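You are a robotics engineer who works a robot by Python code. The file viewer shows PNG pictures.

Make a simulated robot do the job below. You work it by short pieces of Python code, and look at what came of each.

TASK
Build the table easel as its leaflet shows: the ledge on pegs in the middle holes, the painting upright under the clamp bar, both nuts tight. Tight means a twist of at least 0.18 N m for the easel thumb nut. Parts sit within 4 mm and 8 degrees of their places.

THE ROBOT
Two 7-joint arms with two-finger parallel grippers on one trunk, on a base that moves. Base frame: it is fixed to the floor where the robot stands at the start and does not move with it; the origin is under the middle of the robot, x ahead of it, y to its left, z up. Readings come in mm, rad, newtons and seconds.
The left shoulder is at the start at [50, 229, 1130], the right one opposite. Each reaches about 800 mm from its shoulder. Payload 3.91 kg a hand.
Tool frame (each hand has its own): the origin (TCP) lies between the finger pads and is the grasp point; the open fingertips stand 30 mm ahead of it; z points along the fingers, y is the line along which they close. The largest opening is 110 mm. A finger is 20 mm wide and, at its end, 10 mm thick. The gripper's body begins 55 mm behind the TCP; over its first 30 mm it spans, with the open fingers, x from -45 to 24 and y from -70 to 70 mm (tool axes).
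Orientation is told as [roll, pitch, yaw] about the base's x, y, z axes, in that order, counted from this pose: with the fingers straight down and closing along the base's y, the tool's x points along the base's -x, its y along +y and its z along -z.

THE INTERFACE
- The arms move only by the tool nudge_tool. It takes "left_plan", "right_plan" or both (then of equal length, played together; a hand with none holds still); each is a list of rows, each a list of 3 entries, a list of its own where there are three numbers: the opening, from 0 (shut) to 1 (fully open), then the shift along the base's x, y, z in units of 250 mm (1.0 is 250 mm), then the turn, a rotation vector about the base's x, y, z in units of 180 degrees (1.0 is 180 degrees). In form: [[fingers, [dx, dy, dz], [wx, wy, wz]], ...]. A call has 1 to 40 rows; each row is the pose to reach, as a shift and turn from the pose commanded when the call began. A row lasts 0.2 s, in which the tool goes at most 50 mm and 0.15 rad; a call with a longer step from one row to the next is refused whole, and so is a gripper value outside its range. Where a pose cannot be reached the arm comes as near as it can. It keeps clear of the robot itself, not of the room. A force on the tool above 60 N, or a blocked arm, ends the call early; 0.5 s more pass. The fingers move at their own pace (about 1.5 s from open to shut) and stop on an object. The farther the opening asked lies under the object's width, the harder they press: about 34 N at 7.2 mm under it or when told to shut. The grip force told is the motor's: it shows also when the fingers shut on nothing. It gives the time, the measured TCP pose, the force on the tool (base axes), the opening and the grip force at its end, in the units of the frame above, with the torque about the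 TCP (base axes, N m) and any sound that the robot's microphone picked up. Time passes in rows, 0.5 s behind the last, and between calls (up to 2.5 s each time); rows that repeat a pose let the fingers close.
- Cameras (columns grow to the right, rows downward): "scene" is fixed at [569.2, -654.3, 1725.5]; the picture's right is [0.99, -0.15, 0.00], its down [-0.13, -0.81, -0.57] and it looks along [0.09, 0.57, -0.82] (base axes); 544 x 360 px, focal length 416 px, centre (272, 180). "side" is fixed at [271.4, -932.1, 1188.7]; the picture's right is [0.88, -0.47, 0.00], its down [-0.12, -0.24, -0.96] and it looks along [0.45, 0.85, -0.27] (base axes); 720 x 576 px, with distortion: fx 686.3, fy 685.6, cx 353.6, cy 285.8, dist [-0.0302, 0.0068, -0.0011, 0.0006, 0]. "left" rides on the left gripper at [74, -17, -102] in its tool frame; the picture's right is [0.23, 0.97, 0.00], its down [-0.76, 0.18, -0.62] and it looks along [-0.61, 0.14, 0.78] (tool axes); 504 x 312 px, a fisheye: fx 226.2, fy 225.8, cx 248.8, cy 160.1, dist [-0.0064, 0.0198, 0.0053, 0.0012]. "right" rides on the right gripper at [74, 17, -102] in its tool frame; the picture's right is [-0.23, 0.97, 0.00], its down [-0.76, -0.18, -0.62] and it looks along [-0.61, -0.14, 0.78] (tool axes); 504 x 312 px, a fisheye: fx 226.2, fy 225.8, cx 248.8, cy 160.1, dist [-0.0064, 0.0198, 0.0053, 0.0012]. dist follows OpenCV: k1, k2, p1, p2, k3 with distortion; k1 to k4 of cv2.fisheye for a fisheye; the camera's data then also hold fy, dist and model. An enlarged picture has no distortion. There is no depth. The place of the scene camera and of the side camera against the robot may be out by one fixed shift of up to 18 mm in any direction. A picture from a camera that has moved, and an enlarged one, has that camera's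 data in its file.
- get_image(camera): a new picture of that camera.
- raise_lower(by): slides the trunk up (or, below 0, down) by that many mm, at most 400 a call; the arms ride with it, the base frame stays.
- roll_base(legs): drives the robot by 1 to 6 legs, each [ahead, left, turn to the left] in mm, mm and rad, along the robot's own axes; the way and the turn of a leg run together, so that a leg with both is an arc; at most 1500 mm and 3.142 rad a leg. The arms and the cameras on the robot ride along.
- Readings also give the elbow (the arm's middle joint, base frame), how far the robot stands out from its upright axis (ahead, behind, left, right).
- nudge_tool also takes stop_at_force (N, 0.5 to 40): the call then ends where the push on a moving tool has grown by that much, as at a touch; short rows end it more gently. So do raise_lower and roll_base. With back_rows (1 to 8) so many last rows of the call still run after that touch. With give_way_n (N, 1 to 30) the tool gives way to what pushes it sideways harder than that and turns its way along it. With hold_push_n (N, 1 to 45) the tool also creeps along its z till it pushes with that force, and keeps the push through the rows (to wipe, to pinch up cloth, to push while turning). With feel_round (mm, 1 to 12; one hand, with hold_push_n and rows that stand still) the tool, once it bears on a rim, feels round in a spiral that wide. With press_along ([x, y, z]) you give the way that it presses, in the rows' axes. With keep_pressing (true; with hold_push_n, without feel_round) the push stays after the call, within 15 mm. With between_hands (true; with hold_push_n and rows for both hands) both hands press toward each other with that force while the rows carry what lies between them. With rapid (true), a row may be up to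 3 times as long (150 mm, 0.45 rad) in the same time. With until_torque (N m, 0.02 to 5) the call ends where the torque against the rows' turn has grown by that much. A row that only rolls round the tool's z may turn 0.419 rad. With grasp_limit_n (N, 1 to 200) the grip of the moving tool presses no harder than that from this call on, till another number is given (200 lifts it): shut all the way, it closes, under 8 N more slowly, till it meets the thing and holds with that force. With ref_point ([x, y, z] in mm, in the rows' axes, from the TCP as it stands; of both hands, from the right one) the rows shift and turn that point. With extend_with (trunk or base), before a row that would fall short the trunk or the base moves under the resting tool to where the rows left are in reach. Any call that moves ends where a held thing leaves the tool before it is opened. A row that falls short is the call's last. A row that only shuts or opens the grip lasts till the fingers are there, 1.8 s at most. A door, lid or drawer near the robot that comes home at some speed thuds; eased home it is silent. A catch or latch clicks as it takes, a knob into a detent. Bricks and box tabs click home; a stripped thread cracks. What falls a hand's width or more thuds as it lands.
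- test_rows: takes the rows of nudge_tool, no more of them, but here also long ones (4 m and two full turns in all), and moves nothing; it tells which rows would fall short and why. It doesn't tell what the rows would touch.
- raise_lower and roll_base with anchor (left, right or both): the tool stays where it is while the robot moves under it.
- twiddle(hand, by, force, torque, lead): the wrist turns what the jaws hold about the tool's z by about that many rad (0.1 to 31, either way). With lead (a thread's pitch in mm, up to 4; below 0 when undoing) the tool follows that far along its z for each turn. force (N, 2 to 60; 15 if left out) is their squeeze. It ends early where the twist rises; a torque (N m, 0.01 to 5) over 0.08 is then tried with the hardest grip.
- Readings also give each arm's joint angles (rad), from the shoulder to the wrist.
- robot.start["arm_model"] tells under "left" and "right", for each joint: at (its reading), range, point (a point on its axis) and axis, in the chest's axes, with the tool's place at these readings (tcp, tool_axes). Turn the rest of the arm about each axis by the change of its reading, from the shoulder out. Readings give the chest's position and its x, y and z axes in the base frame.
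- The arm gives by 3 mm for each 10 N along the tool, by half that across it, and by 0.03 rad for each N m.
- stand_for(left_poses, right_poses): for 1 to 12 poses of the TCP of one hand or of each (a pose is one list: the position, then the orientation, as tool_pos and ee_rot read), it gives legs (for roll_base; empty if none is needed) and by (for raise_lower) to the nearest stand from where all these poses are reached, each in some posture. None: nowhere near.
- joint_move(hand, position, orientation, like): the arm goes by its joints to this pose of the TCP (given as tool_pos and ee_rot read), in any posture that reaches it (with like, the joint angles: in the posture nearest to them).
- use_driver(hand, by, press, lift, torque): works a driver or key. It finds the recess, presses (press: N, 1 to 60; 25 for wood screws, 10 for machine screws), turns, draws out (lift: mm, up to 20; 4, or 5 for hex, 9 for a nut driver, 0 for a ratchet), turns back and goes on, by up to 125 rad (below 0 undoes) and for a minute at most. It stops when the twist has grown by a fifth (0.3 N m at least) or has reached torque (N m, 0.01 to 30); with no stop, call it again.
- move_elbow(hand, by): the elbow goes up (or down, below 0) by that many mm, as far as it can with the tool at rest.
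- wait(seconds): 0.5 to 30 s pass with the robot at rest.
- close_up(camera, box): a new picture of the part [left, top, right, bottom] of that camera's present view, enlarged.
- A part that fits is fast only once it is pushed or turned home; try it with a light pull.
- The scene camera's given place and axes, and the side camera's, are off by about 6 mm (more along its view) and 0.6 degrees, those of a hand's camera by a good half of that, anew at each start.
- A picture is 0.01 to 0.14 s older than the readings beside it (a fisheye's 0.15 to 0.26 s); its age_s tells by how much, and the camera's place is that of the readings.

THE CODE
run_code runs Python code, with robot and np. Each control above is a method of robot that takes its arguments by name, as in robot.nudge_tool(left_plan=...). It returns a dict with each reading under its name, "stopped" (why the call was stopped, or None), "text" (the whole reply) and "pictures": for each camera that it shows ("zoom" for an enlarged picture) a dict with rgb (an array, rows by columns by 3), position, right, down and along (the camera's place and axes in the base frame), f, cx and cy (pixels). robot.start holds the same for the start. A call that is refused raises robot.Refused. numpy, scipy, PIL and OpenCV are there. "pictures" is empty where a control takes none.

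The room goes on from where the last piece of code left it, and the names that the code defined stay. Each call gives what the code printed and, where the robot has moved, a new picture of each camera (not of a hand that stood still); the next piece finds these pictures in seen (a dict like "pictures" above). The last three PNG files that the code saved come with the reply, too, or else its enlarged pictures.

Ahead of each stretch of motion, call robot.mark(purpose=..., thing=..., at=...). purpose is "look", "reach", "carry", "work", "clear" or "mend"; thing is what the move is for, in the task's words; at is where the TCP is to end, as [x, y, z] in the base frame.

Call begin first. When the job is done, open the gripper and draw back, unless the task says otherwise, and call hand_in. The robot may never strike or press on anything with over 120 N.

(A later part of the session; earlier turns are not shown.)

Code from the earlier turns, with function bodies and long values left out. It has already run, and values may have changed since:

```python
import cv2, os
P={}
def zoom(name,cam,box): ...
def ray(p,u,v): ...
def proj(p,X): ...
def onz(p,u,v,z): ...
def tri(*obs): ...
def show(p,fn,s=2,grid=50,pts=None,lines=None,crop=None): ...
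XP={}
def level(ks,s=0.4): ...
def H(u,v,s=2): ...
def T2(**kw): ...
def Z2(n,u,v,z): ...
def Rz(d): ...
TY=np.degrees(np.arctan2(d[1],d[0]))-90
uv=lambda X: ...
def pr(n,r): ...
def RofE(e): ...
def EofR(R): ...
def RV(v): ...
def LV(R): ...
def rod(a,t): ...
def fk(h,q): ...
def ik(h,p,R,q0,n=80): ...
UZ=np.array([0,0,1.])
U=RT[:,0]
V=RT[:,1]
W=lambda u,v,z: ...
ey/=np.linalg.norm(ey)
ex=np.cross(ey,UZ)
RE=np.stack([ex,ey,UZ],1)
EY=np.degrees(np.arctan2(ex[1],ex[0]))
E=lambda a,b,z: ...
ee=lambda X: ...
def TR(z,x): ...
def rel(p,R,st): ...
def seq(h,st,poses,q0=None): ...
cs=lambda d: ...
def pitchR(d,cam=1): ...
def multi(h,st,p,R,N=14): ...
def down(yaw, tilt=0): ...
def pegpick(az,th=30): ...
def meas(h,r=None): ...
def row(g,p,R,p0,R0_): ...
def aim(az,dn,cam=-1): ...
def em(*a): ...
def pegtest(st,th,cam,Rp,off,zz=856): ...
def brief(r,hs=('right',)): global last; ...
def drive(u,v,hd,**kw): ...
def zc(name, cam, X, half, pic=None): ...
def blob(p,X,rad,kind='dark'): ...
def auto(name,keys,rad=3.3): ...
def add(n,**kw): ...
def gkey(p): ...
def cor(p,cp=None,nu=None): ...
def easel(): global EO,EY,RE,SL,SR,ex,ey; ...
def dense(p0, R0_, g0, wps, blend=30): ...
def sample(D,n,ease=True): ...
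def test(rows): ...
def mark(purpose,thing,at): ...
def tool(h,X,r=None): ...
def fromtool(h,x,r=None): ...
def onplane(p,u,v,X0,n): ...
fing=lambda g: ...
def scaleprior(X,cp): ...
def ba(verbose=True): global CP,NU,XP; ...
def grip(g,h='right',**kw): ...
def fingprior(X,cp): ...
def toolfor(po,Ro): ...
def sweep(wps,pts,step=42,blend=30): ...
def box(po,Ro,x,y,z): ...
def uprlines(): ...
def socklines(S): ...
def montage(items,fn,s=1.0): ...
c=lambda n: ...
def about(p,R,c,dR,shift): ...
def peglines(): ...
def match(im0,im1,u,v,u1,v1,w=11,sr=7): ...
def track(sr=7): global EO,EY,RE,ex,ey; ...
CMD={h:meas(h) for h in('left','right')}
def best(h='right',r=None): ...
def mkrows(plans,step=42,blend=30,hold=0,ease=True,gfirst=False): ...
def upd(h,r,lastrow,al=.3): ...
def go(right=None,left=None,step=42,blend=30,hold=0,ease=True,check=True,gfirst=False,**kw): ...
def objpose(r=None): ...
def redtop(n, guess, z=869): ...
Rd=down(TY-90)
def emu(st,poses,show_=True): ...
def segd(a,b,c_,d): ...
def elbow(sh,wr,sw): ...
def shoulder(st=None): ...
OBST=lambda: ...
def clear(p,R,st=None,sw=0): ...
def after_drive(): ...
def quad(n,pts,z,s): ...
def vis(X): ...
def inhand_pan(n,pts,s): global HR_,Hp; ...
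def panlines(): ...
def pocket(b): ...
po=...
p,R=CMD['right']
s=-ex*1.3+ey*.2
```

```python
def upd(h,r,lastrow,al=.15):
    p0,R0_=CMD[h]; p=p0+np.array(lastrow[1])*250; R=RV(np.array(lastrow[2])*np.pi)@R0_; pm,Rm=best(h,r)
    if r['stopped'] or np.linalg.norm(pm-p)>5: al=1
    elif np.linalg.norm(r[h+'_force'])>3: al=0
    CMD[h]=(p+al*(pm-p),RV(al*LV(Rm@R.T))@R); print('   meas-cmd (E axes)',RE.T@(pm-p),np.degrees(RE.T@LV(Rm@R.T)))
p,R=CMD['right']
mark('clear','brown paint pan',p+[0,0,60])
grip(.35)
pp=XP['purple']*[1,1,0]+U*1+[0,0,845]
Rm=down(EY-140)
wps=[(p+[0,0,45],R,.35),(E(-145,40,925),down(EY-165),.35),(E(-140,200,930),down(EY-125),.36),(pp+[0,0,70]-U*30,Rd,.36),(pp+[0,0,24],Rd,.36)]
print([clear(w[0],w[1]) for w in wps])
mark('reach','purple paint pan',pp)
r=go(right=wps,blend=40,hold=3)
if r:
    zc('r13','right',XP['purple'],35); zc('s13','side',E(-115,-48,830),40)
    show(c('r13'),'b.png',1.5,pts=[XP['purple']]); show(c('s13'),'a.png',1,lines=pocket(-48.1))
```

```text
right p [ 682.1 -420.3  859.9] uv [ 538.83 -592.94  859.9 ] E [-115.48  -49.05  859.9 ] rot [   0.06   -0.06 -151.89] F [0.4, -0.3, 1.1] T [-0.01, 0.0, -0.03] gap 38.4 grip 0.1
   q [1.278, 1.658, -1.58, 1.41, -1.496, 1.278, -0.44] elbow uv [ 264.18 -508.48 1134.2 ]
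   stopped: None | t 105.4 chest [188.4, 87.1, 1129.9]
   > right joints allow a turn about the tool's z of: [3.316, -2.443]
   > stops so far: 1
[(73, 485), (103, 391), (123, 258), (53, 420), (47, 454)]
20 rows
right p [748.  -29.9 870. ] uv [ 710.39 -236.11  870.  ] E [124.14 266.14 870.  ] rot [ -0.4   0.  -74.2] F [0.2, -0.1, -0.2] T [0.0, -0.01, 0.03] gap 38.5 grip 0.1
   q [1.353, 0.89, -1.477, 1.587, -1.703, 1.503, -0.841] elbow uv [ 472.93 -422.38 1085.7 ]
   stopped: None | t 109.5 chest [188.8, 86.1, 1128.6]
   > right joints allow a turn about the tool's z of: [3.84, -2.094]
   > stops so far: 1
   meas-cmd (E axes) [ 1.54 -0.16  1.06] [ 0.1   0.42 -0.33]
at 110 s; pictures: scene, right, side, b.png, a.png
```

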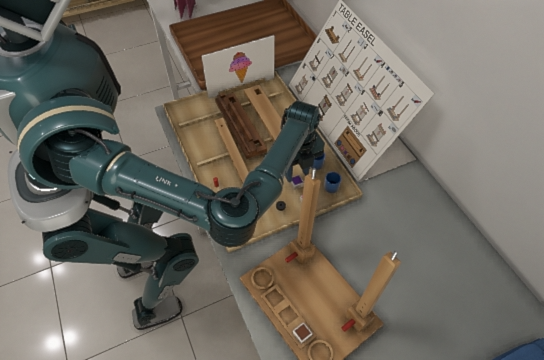

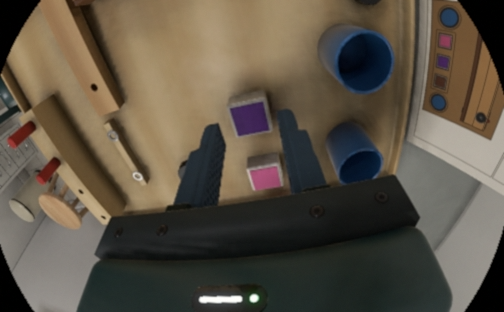

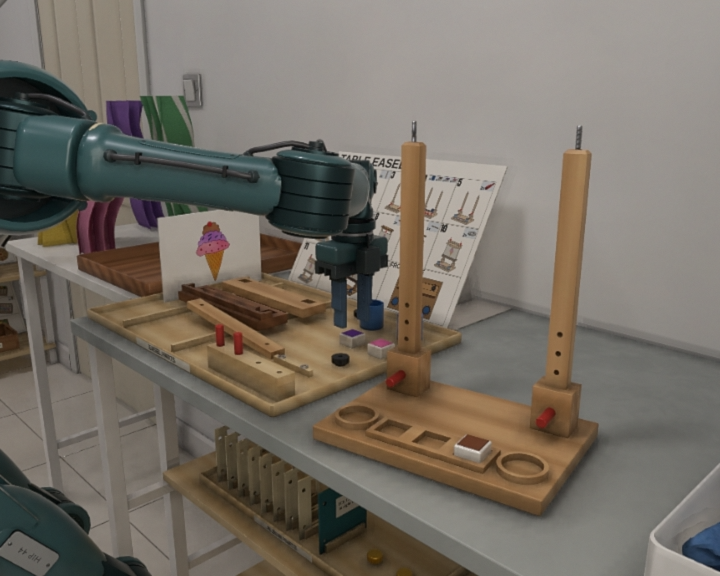

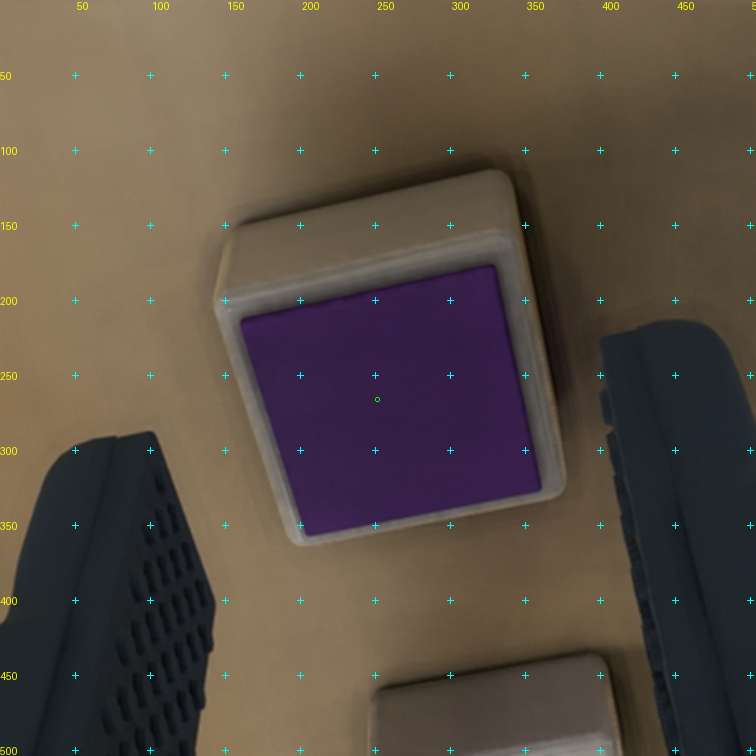

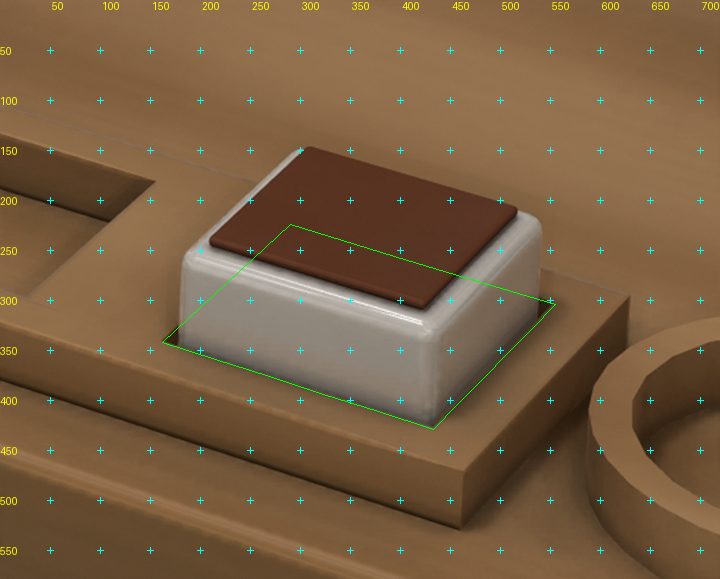

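```python
for z in (836.6,837.6): print(z,np.mean([ee(onz(c('s13'),*q,z)) for q in[(210,241),(426,305),(517,209),(309,147)]],0))
def paint(n,X,col):
    p=P[n]; im=cv2.GaussianBlur(np.array(p['rgb'],np.float32),(0,0),.7); r_,g_,b_=im[...,0],im[...,1],im[...,2]; s=im.sum(2)+1
    f={'purple':(b_-g_)/s,'pink':(r_+b_-2*g_)/s/2}[col]
    u,v=proj(c(n),X)[0]; th=.5*np.median(f[int(v)-8:int(v)+8,int(u)-8:int(u)+8])
    k,lab=cv2.connectedComponents((f>th).astype(np.uint8)); mk=(lab==lab[int(v),int(u)]).astype(np.uint8)
    cn=max(cv2.findContours(mk,cv2.RETR_EXTERNAL,cv2.CHAIN_APPROX_NONE)[0],key=len)[:,0]
    q=c(n); Wp=np.array([onz(q,a,b,X[2])[:2] for a,b in cn],np.float32)
    (x,y),(w,h),a=cv2.minAreaRect(Wp); a=(a-TY+45)%90-45+TY
    print(col,'centre',uv([x,y,X[2]]),'E',ee([x,y,X[2]]),'size',round(w,1),round(h,1),'yaw',round(a,1)); return np.array([x,y,X[2]]),a
m,yw=paint('r13',XP['purple'],'purple')
pb=vis(m)*[1,1,0]+[0,0,845.5]; Rb=down(yw-90)
go(right=[(pb+[0,0,14],Rb),(pb,Rb)],step=10,blend=4)
grip(0,grasp_limit_n=22)
zc('r13','right',m,35); m,yw=paint('r13',m,'purple')
p,R=meas('right'); Hp=R.T@(m*[1,1,0]+[0,0,806]-p); Hp[2]=best()[0][2]-806; HR_=R.T@Rz(yw); print('in hand',Hp,np.degrees(LV(HR_@np.linalg.inv(R.T@Rz(EofR(R)[2]*180/np.pi+90)))))
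Hp[1]=0; HR_=down(-90).T
pt,Rt=toolfor(E(-114.75-.8,0-.6,830.5),RE); p0,Rg=CMD['right']
wps=[(p0+[0,0,50],Rg),(E(-60,260,925),Rt),(E(-135,190,925),Rt),(pt+[0,0,40]-ex*10+ey*40,Rt),(pt+[0,0,25],Rt),(pt,Rt)]
print([clear(w[0],w[1]) for w in wps])
mark('carry','purple paint pan',pt-[0,0,12])
r=go(right=wps,blend=40,hold=3,step=36)
if r:
    po,Ro=objpose(); print(ee(po),np.degrees(LV(RE.T@Ro)))
    zc('s12','side',po,40); zc('r12','right',po,35)
    show(c('s12'),'a.png',1.5,lines=panlines()+pocket(0)); show(c('r12'),'b.png',2,lines=pocket(0))
```

```text
836.6 [-112.61  -47.18  836.6 ]
837.6 [-114.33  -47.93  837.6 ]
purple centre [ 709.16 -237.87  824.44] E [122.58 264.66 824.44] size 24.9 25.1 yaw 16.2
4 rows
right p [746.7 -32.2 845.5] uv [ 708.5  -237.96  845.5 ] E [121.92 264.7  845.5 ] rot [ -0.29  -0.11 -74.08] F [0.2, -0.4, -0.8] T [0.0, -0.01, 0.02] gap 38.5 grip 0.0
   q [1.309, 0.887, -1.492, 1.574, -1.735, 1.452, -0.85] elbow uv [ 472.01 -417.64 1073.2 ]
   stopped: None | t 110.8 chest [188.7, 86.2, 1128.6]
   > right joints allow a turn about the tool's z of: [3.84, -2.094]
   > stops so far: 1
   meas-cmd (E axes) [-0.44 -0.06 -0.19] [-0.05  0.3  -0.28]
right p [746.1 -33.5 846.3] uv [ 707.56 -239.04  846.3 ] E [120.78 263.83 846.3 ] rot [ -0.29  -0.23 -74.08] F [0.2, 0.5, -0.3] T [-0.01, 0.02, 0.02] gap 28.9 grip 19.6
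   q [1.311, 0.887, -1.491, 1.574, -1.735, 1.454, -0.85] elbow uv [ 473.77 -419.5  1075.4 ]
   stopped: None | t 111.6 chest [188.8, 86.1, 1128.6]
   > right joints allow a turn about the tool's z of: [3.84, -2.094]
   > stops so far: 1
purple centre [ 708.36 -237.69  824.44] E [121.83 264.99 824.44] size 25.1 25.2 yaw 15.9
in hand [ 1.51  0.99 40.31] [-0.   -0.   -0.03]
[(45, 451), (117, 282), (113, 268), (86, 401), (96, 443), (96, 446)]
20 rows
right p [ 658.1 -379.4  870.5] uv [ 527.11 -546.99  870.5 ] E [-117.74   -1.68  870.5 ] rot [ -0.29   0.06 -62.74] F [0.6, -0.4, -0.3] T [-0.01, -0.05, -0.01] gap 29.0 grip 19.5
   q [1.243, 1.733, -1.518, 1.641, -1.538, 1.3, -1.838] elbow uv [ 242.51 -505.66 1139.2 ]
   stopped: None | t 115.7 chest [188.0, 86.3, 1130.6]
   > right joints allow a turn about the tool's z of: [4.712, -1.047]
   > stops so far: 1
   meas-cmd (E axes) [-1.68  0.53 -0.1 ] [ 0.01  0.24 -0.24]
[-117.39   -0.06  830.4 ] [ 0.01  0.24 -0.24]
at 116 s; pictures: scene, right, side, a.png, b.png
```

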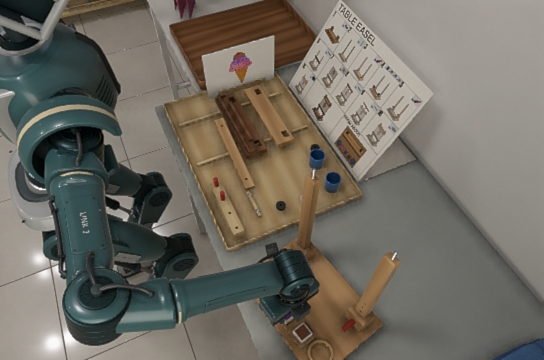

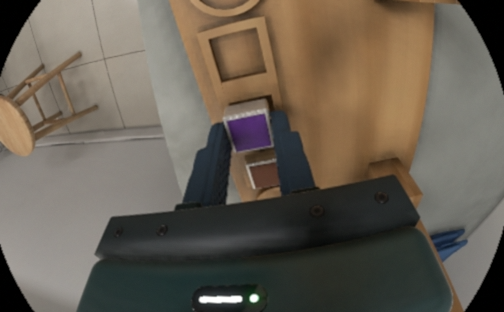

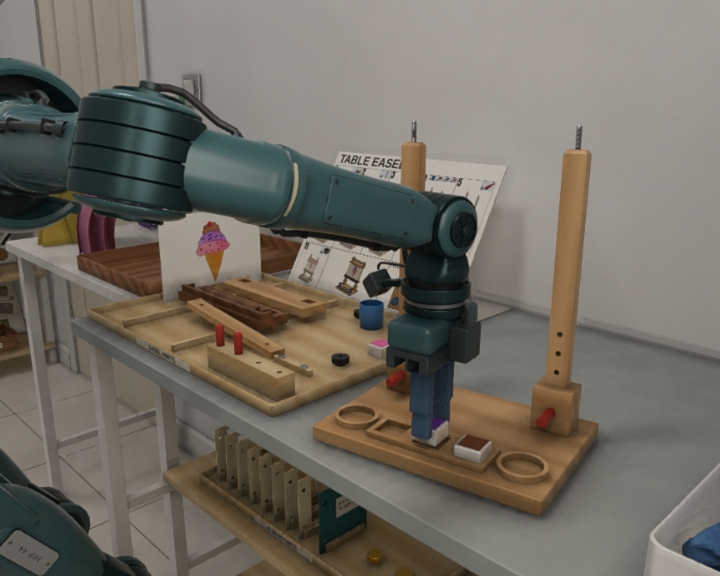

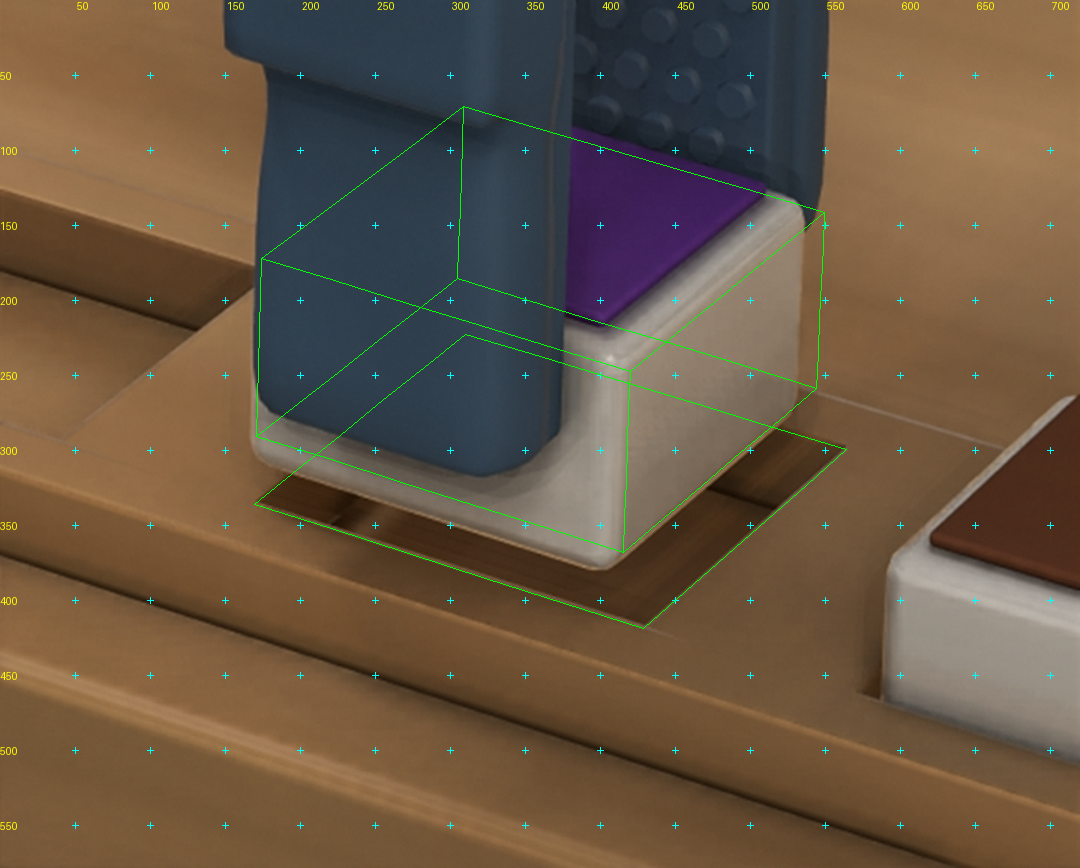

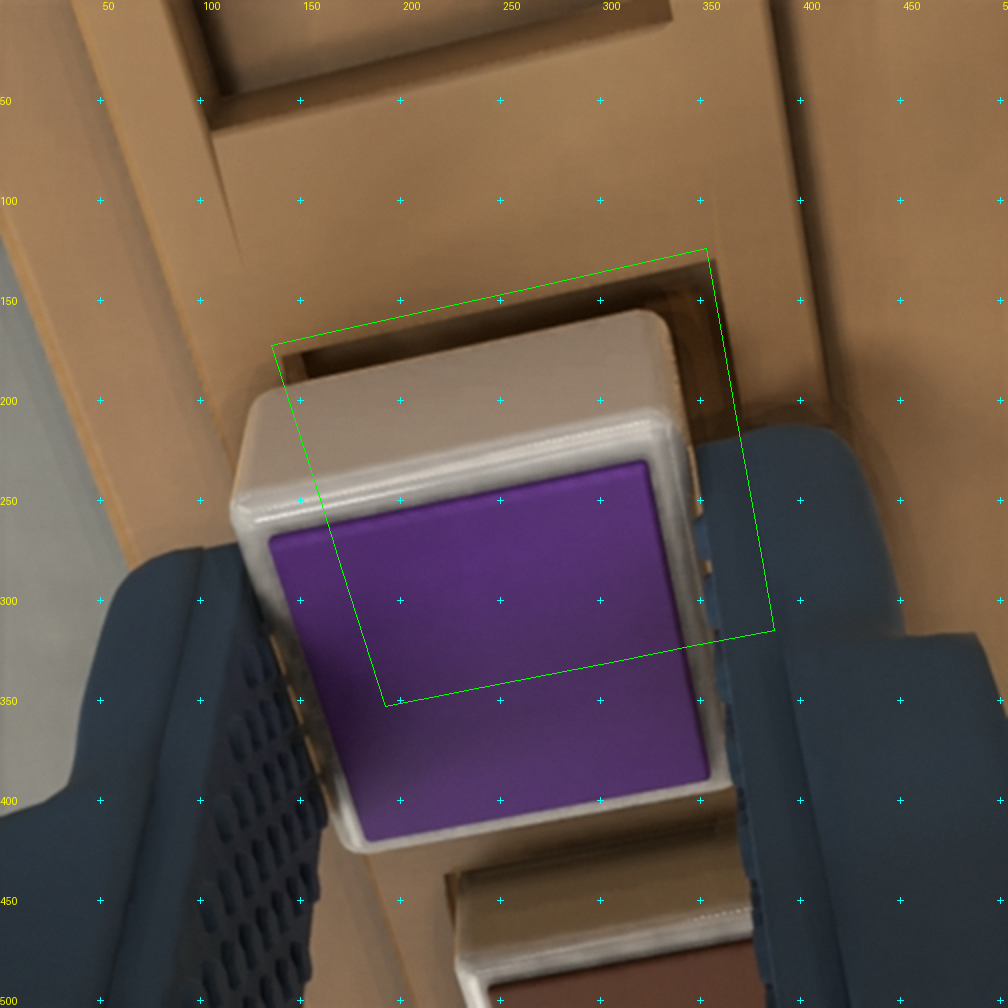

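```python
def regcam(n,pairs):
    q=c(n); d=np.mean([X-onz(q,*H(*uv_),X[2]) for X,uv_ in pairs],0); print('cam shift (E)',RE.T@d); q=dict(q); q['position']=q['position']+d; return q
q=regcam('r12',[(E(-99.0,15.7,826),(717,259)),(E(-130.5,15.6,826),(282,357))])
a,e=tri((c('s12'),*H(603,321,1.5)),(q,*H(367,842))); print(ee(a),e)
b,e=tri((c('s12'),*H(768,184,1.5)),(q,*H(710,777))); print(ee(b),e)
z=(a[2]+b[2])/2; C=np.array([ee(onz(q,*H(*k),z)) for k in[(367,842),(710,777),(647,460),(268,538)]]); print(C,C.mean(0))
```

```text
cam shift (E) [-0.52  0.83  0.  ]
[-130.47  -11.66  848.63] [0.0, 0.0]
[-105.61  -11.65  848.75] [0.2, 0.2]
[[-130.46  -11.62  848.69]
 [-105.71  -11.52  848.69]
 [-105.52   13.28  848.69]
 [-130.27   13.36  848.69]] [-117.99    0.87  848.69]
at 116 s; pictures: none, as the robot has not moved
```

```python
p,R=CMD['right']; s=ex*1.7-ey*.45
r=go(right=[(p+s-UZ*1.5,R),(p+s-UZ*11.3,R)],step=2.2,blend=0,ease=False,stop_at_force=4)
zc('s12','side',po,40); show(c('s12'),'a.png',1.2,lines=pocket(0))
```

```text
6 rows
right p [ 661.8 -378.1  860.2] uv [ 531.03 -546.76  860.2 ] E [-113.86   -2.24  860.2 ] rot [ -0.29   0.06 -62.74] F [0.7, 0.7, 2.2] T [-0.06, 0.01, -0.01] gap 29.0 grip 19.8
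   q [1.227, 1.712, -1.534, 1.62, -1.538, 1.269, -1.836] elbow uv [ 248.38 -509.12 1141.5 ]
   stopped: None | t 117.2 chest [187.7, 86.5, 1130.6]
   > right joints allow a turn about the tool's z of: [4.712, -1.047]
   > stops so far: 1
   meas-cmd (E axes) [0.32 0.19 0.55] [ 0.01  0.22 -0.29]
at 117 s; pictures: scene, right, side, a.png
```

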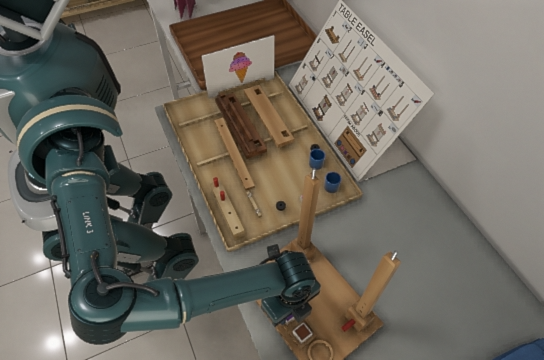

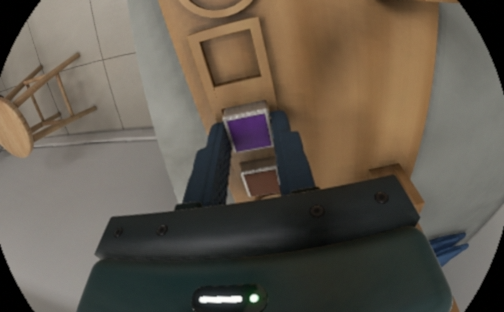

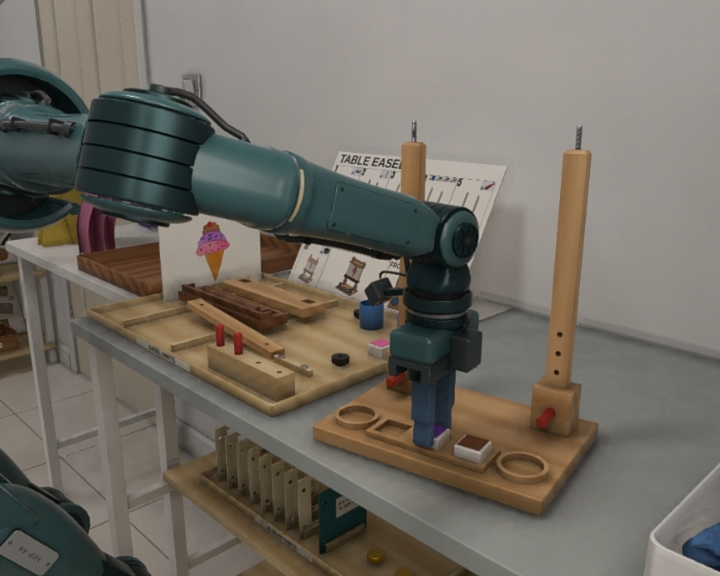

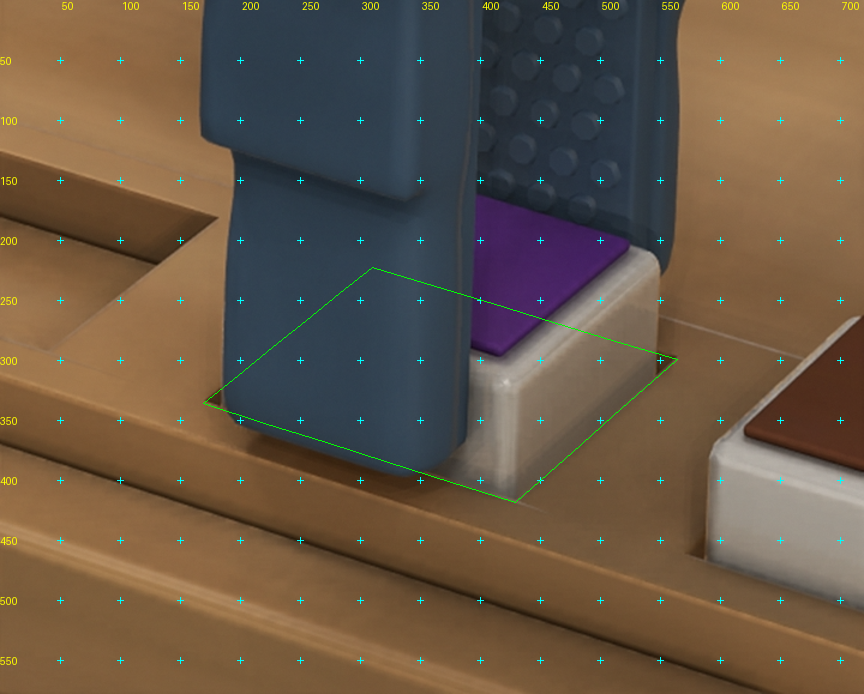

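```python
p,R=CMD['right']
mark('clear','purple paint pan',p+[0,0,50])
grip(.35)
pp=XP['pink']*[1,1,0]+U*.5-V*1+[0,0,845]
wps=[(p+[0,0,45],R,.35),(E(-135,190,925),R,.36),(E(-60,245,925),Rd,.36),(pp+[0,0,55],Rd,.36),(pp+[0,0,24],Rd,.36)]
print([clear(w[0],w[1]) for w in wps])
mark('reach','pink paint pan',pp)
r=go(right=wps,blend=30,hold=3,step=38)
if r:
    zc('r13','right',XP['pink'],35); m,yw=paint('r13',XP['pink'],'pink'); show(c('r13'),'b.png',1,pts=[m])
```

```text
right p [ 661.2 -378.8  860.3] uv [ 530.26 -547.27  860.3 ] E [-114.72   -2.59  860.3 ] rot [ -0.29  -0.06 -62.74] F [0.1, -0.2, 0.2] T [0.0, 0.0, -0.03] gap 38.2 grip 0.0
   q [1.223, 1.712, -1.536, 1.62, -1.538, 1.265, -1.838] elbow uv [ 245.32 -509.28 1141.5 ]
   stopped: None | t 117.8 chest [187.9, 86.4, 1130.5]
   > right joints allow a turn about the tool's z of: [4.712, -1.047]
   > stops so far: 1
[(95, 444), (113, 269), (107, 290), (20, 460), (20, 464)]
18 rows
right p [765.8 -92.5 868.1] uv [ 710.13 -301.19  868.1 ] E [110.84 202.43 868.1 ] rot [ -0.06  -0.06 -73.8 ] F [-1.0, 0.6, -0.3] T [0.01, -0.02, -0.02] gap 39.4 grip 0.2
   q [1.3, 1.004, -1.426, 1.541, -1.712, 1.482, -1.011] elbow uv [ 447.41 -443.01 1085.8 ]
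   stopped: None | t 121.5 chest [187.8, 84.4, 1133.3]
   > right joints allow a turn about the tool's z of: [4.014, -1.92]
   > stops so far: 1
   meas-cmd (E axes) [ 0.93 -2.28 -1.1 ] [0.   0.04 0.08]
pink centre [ 708.64 -298.64  824.69] E [109.89 205.23 824.69] size 24.9 25.2 yaw 16.0
at 122 s; pictures: scene, right, side, b.png
```

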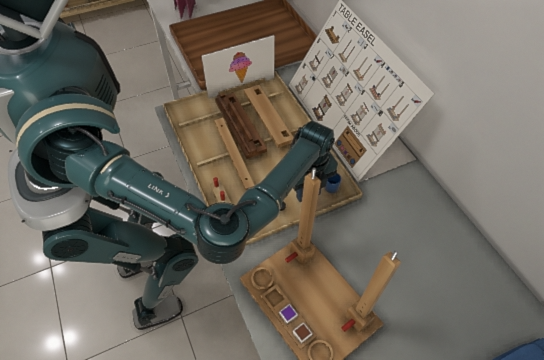

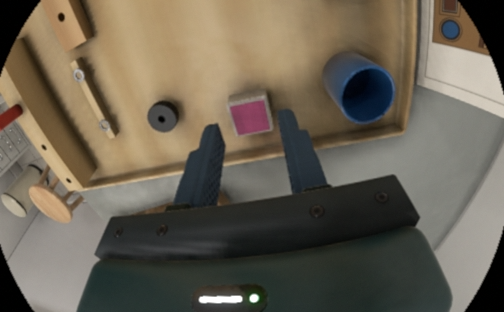

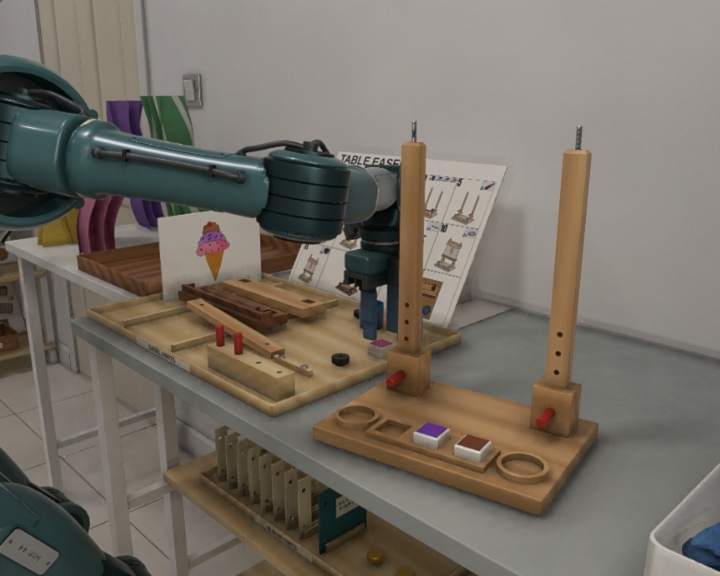

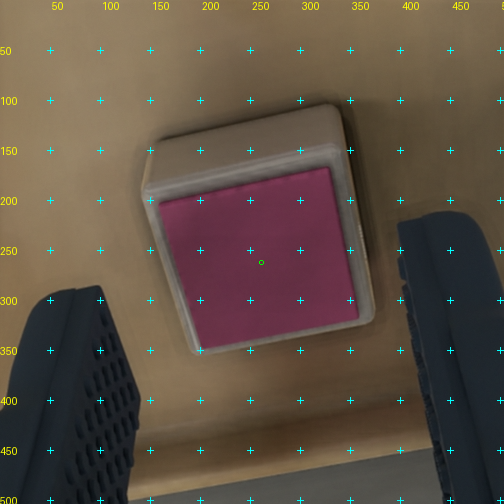

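```python
pb=vis(m)*[1,1,0]+[0,0,845.7]; Rb=down(yw-90)
go(right=[(pb+[0,0,14],Rb),(pb,Rb)],step=10,blend=4)
grip(0)
zc('r13','right',m,35); m,yw=paint('r13',m,'pink')
p,R=meas('right'); Hp=R.T@(m*[1,1,0]+[0,0,806]-p); Hp[2]=best()[0][2]-806; print('in hand',Hp)
Hp[1]=0; HR_=down(-90).T
pt,Rt=toolfor(E(-114.75+.6,48-1,830.5),RE); p0,Rg=CMD['right']
wps=[(p0+[0,0,50],Rg),(E(-60,245,915),Rt),(E(-130,190,915),Rt),(pt+[0,0,35]-ex*5+ey*30,Rt),(pt+[0,0,22],Rt),(pt,Rt)]
mark('carry','pink paint pan',pt-[0,0,12])
r=go(right=wps,blend=30,hold=3,step=34)
if r:
    po,Ro=objpose(); print(ee(po),np.degrees(LV(RE.T@Ro)))
    zc('s12','side',po,40); zc('r12','right',po,35)
    show(c('s12'),'a.png',1.5,lines=pocket(48)); show(c('r12'),'b.png',2,lines=pocket(48))
```

```text
4 rows
right p [763.5 -92.2 845.7] uv [ 708.01 -300.27  845.7 ] E [108.94 203.76 845.7 ] rot [  0.    -0.06 -73.68] F [0.1, -1.1, 0.0] T [-0.03, 0.0, 0.0] gap 39.4 grip 0.0
   q [1.262, 0.995, -1.438, 1.527, -1.731, 1.436, -1.012] elbow uv [ 442.71 -440.93 1079.5 ]
   stopped: None | t 122.6 chest [187.8, 84.4, 1133.3]
   > right joints allow a turn about the tool's z of: [4.014, -1.92]
   > stops so far: 1
   meas-cmd (E axes) [-0.48 -1.66  0.23] [0.03 0.   0.26]
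right p [763.5 -92.1 845.7] uv [ 708.03 -300.17  845.7 ] E [108.99 203.85 845.7 ] rot [  0.    -0.06 -74.14] F [-0.2, -0.5, 0.5] T [-0.01, 0.0, -0.03] gap 29.2 grip 19.6
   q [1.26, 0.995, -1.438, 1.527, -1.733, 1.436, -1.007] elbow uv [ 442.71 -440.93 1079.5 ]
   stopped: None | t 123.6 chest [187.7, 84.5, 1133.3]
   > right joints allow a turn about the tool's z of: [4.014, -1.92]
   > stops so far: 1
pink centre [ 707.56 -299.47  824.69] E [108.67 204.63 824.69] size 25.4 25.4 yaw 15.8
in hand [ 0.73 -0.48 39.49]
18 rows
right p [ 639.3 -335.9  869.5] uv [ 521.11 -499.98  869.5 ] E [-114.2    45.58  869.5 ] rot [  0.06   0.   -62.57] F [-0.1, -0.3, 0.2] T [-0.01, 0.01, 0.01] gap 29.2 grip 19.8
   q [1.264, 1.763, -1.548, 1.824, -1.585, 1.286, -1.677] elbow uv [ 230.2  -507.94 1144.7 ]
   stopped: None | t 127.3 chest [187.8, 86.5, 1132.1]
   > right joints allow a turn about the tool's z of: [4.538, -1.222]
   > stops so far: 1
   meas-cmd (E axes) [-0.11 -0.49 -0.18] [-0.02 -0.04 -0.22]
[-114.23   46.5   830.32] [-0.02 -0.04 -0.22]
at 127 s; pictures: scene, right, side, a.png, b.png
```

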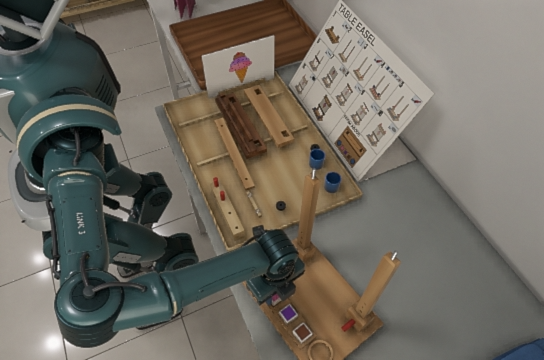

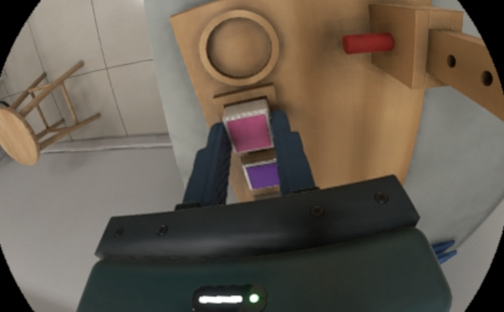

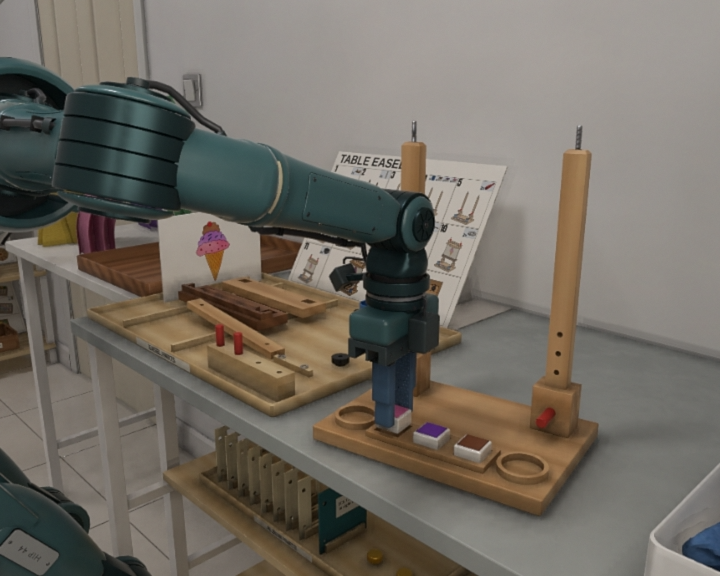

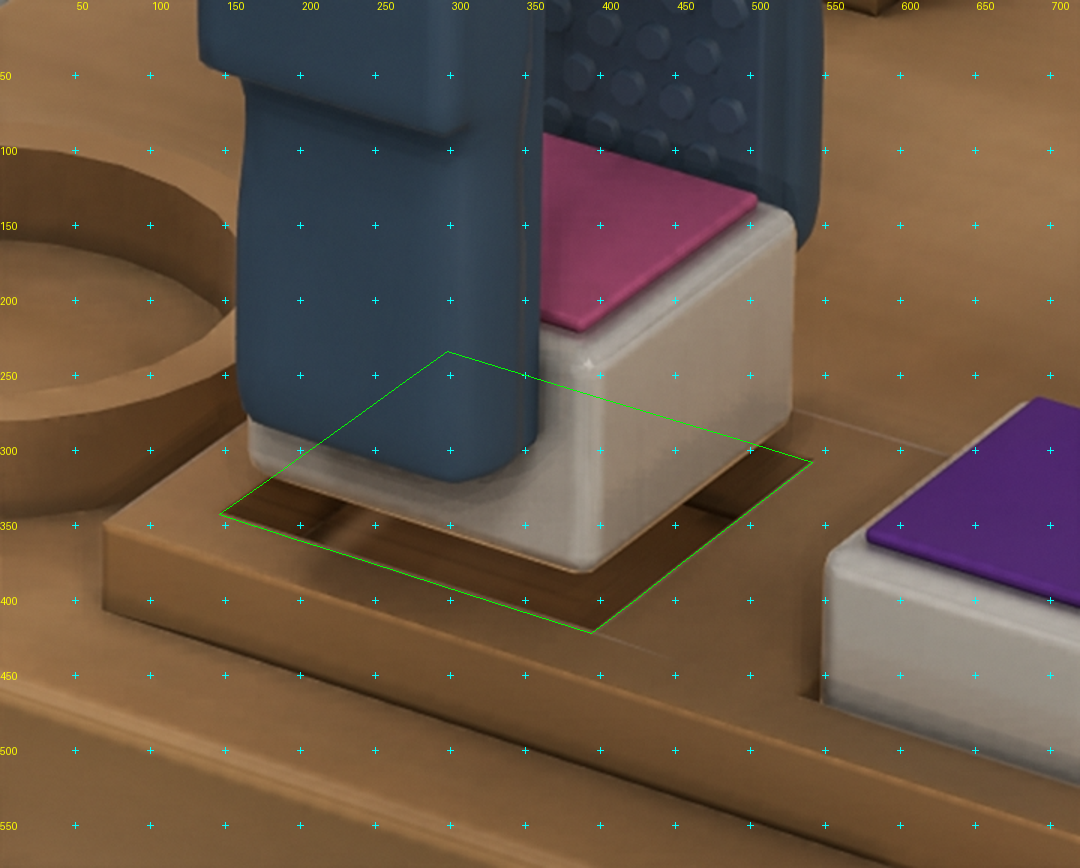

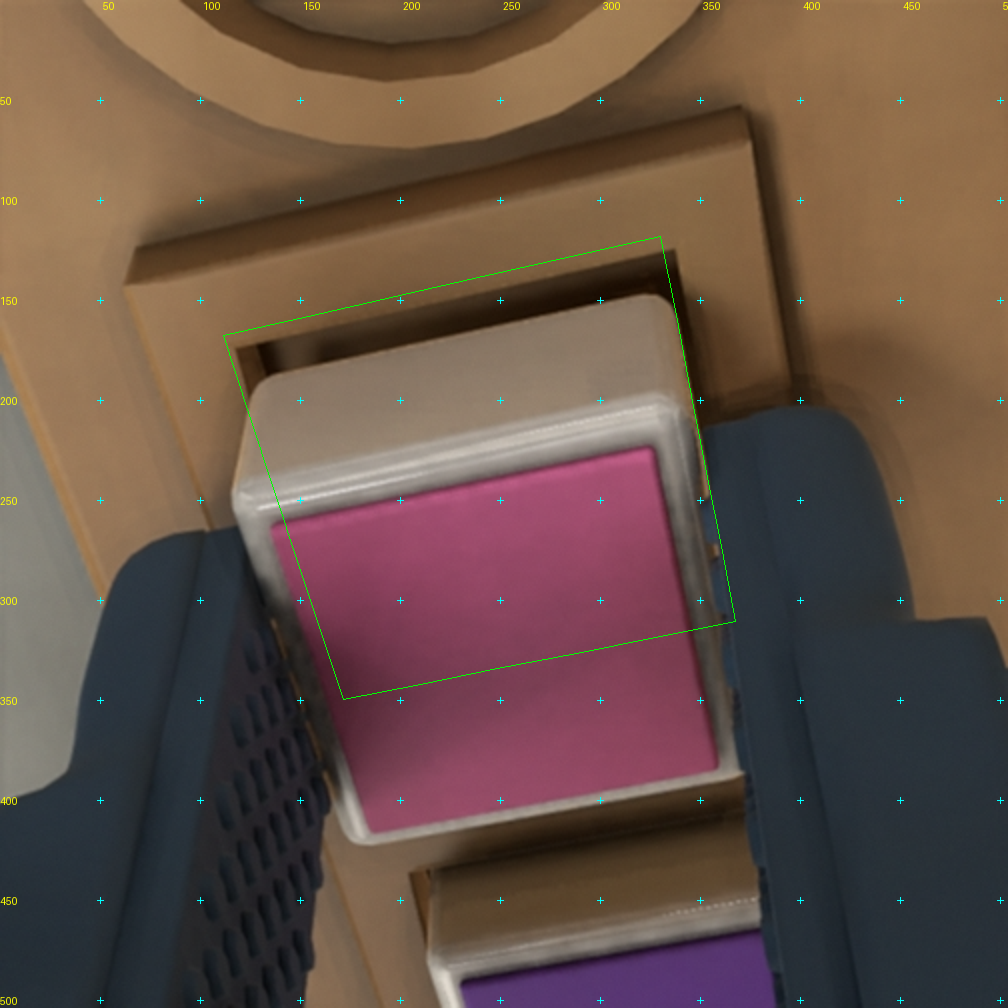

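```python
q=regcam('r12',[(E(-99.0,63.7,826),(677,249)),(E(-130.5,63.6,826),(235,348))])
a,e=tri((c('s12'),*H(581,326,1.5)),(q,*H(371,834))); print(ee(a),e)
b,e=tri((c('s12'),*H(757,196,1.5)),(q,*H(718,767))); print(ee(b),e)
z=(a[2]+b[2])/2; C=np.array([ee(onz(q,*H(*k),z)) for k in[(371,834),(718,767),(653,446),(271,524)]]); cc=C.mean(0); print(cc)
need=np.array([-114.75,47.95,0])-cc*[1,1,0]; lag=np.array([-.11,-.49,0]); s=RE@(need+lag*.8); print(need)
p,R=CMD['right']
r=go(right=[(p+s-UZ*1.5,R),(p+s-UZ*(z-837.5),R)],step=2.2,blend=0,ease=False,stop_at_force=4)
zc('s12','side',po,40); show(c('s12'),'a.png',1,lines=pocket(48))
```

```text
cam shift (E) [-0.75  1.01  0.  ]
[-127.45   35.39  847.81] [0.0, 0.0]
[-102.5    35.47  847.9 ] [0.0, 0.0]
[-114.86   48.    847.85]
[ 0.11 -0.05  0.  ]
5 rows
right p [ 639.4 -335.7  859.7] uv [ 521.26 -499.81  859.7 ] E [-114.02   45.71  859.7 ] rot [  0.06   0.   -62.57] F [0.1, -0.8, 0.9] T [-0.02, -0.03, 0.0] gap 29.2 grip 19.7
   q [1.248, 1.752, -1.566, 1.812, -1.59, 1.255, -1.677] elbow uv [ 234.5  -506.37 1145.5 ]
   stopped: None | t 128.7 chest [187.5, 86.6, 1132.1]
   > right joints allow a turn about the tool's z of: [4.538, -1.222]
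   > stops so far: 1
   meas-cmd (E axes) [-0.25 -0.15  0.14] [-0.    0.02 -0.2 ]
at 129 s; pictures: scene, right, side, a.png
```

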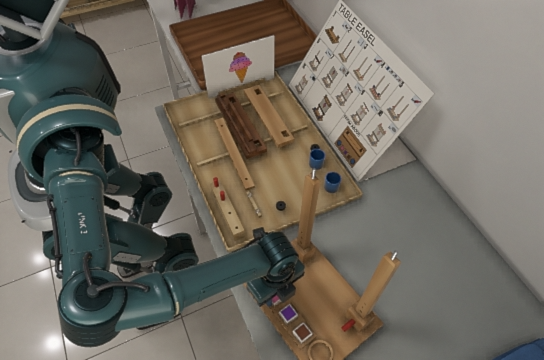

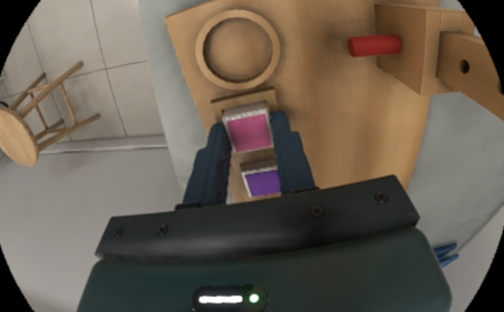

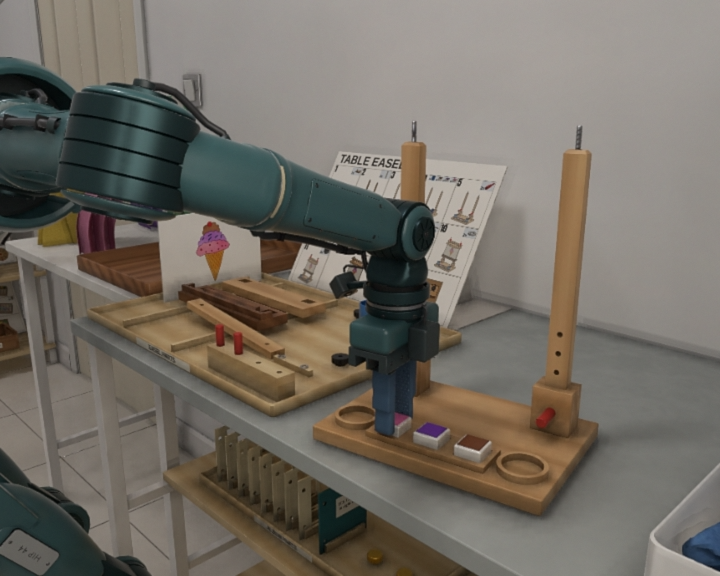

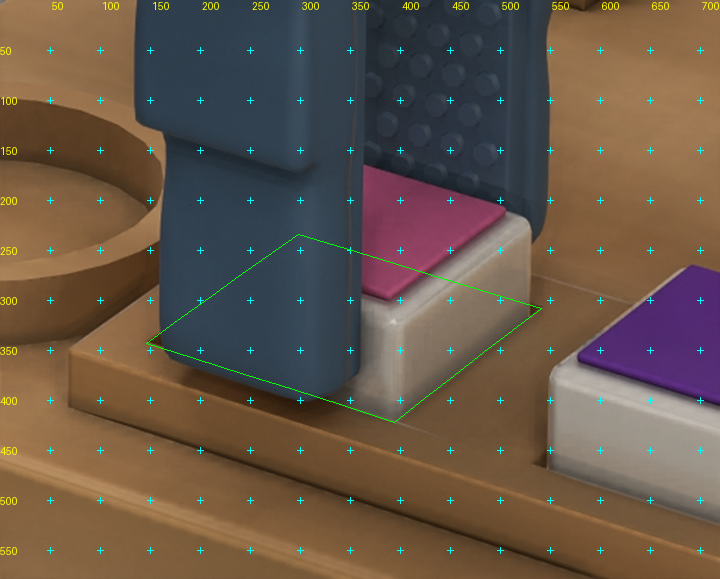

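```python
p,R=CMD['right']
mark('clear','pink paint pan',p+[0,0,50])
grip(.35)
pp=XP['cup2']*[1,1,0]+U*1+[0,0,856]
wps=[(p+[0,0,45],R,.35),(E(-130,190,925),R,.42),(E(-50,260,930),Rd,.48),(pp+[0,0,68]+V*15-U*20,Rd,.48),(pp+[0,0,36],Rd,.48)]
print([clear(w[0],w[1]) for w in wps],clear(pp,Rd))
mark('reach','cup',pp)
r=go(right=wps,blend=30,hold=3,step=38)
def circ(X,r_,n=24): return [np.array(X)+r_*np.array([*cs(a),0]) for a in np.linspace(0,360,n+1)]
if r:
    zc('r14','right',XP['cup2'],45); show(c('r14'),'b.png',2,lines=[circ(XP['cup2']+U,20)])
```

```text
right p [ 639.4 -335.6  859.6] uv [ 521.29 -499.72  859.6 ] E [-113.97   45.8   859.6 ] rot [  0.06   0.   -62.57] F [-0.8, 0.0, -0.4] T [-0.02, 0.03, 0.0] gap 38.1 grip 0.1
   q [1.248, 1.752, -1.566, 1.813, -1.59, 1.255, -1.677] elbow uv [ 235.09 -509.03 1142.9 ]
   stopped: None | t 129.2 chest [187.7, 86.6, 1132.1]
   > right joints allow a turn about the tool's z of: [4.538, -1.222]
   > stops so far: 1
[(72, 402), (109, 272), (111, 292), (29, 513), (28, 537)] (31, 541)
19 rows
right p [834.7 -53.6 892.8] uv [ 787.12 -282.92  892.8 ] E [189.93 204.89 892.8 ] rot [ -0.11   0.11 -74.03] F [0.3, 0.6, 0.2] T [0.01, -0.02, 0.0] gap 52.2 grip 0.1
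   q [1.396, 0.747, -1.412, 1.14, -1.702, 1.553, -1.155] elbow uv [ 504.47 -387.04 1092.7 ]
   stopped: None | t 133.1 chest [187.9, 86.6, 1129.0]
   > right joints allow a turn about the tool's z of: [4.189, -1.745]
   > stops so far: 1
   meas-cmd (E axes) [-0.49  1.64  0.51] [ 0.11  0.06 -0.17]
at 133 s; pictures: scene, right, side, b.png
```

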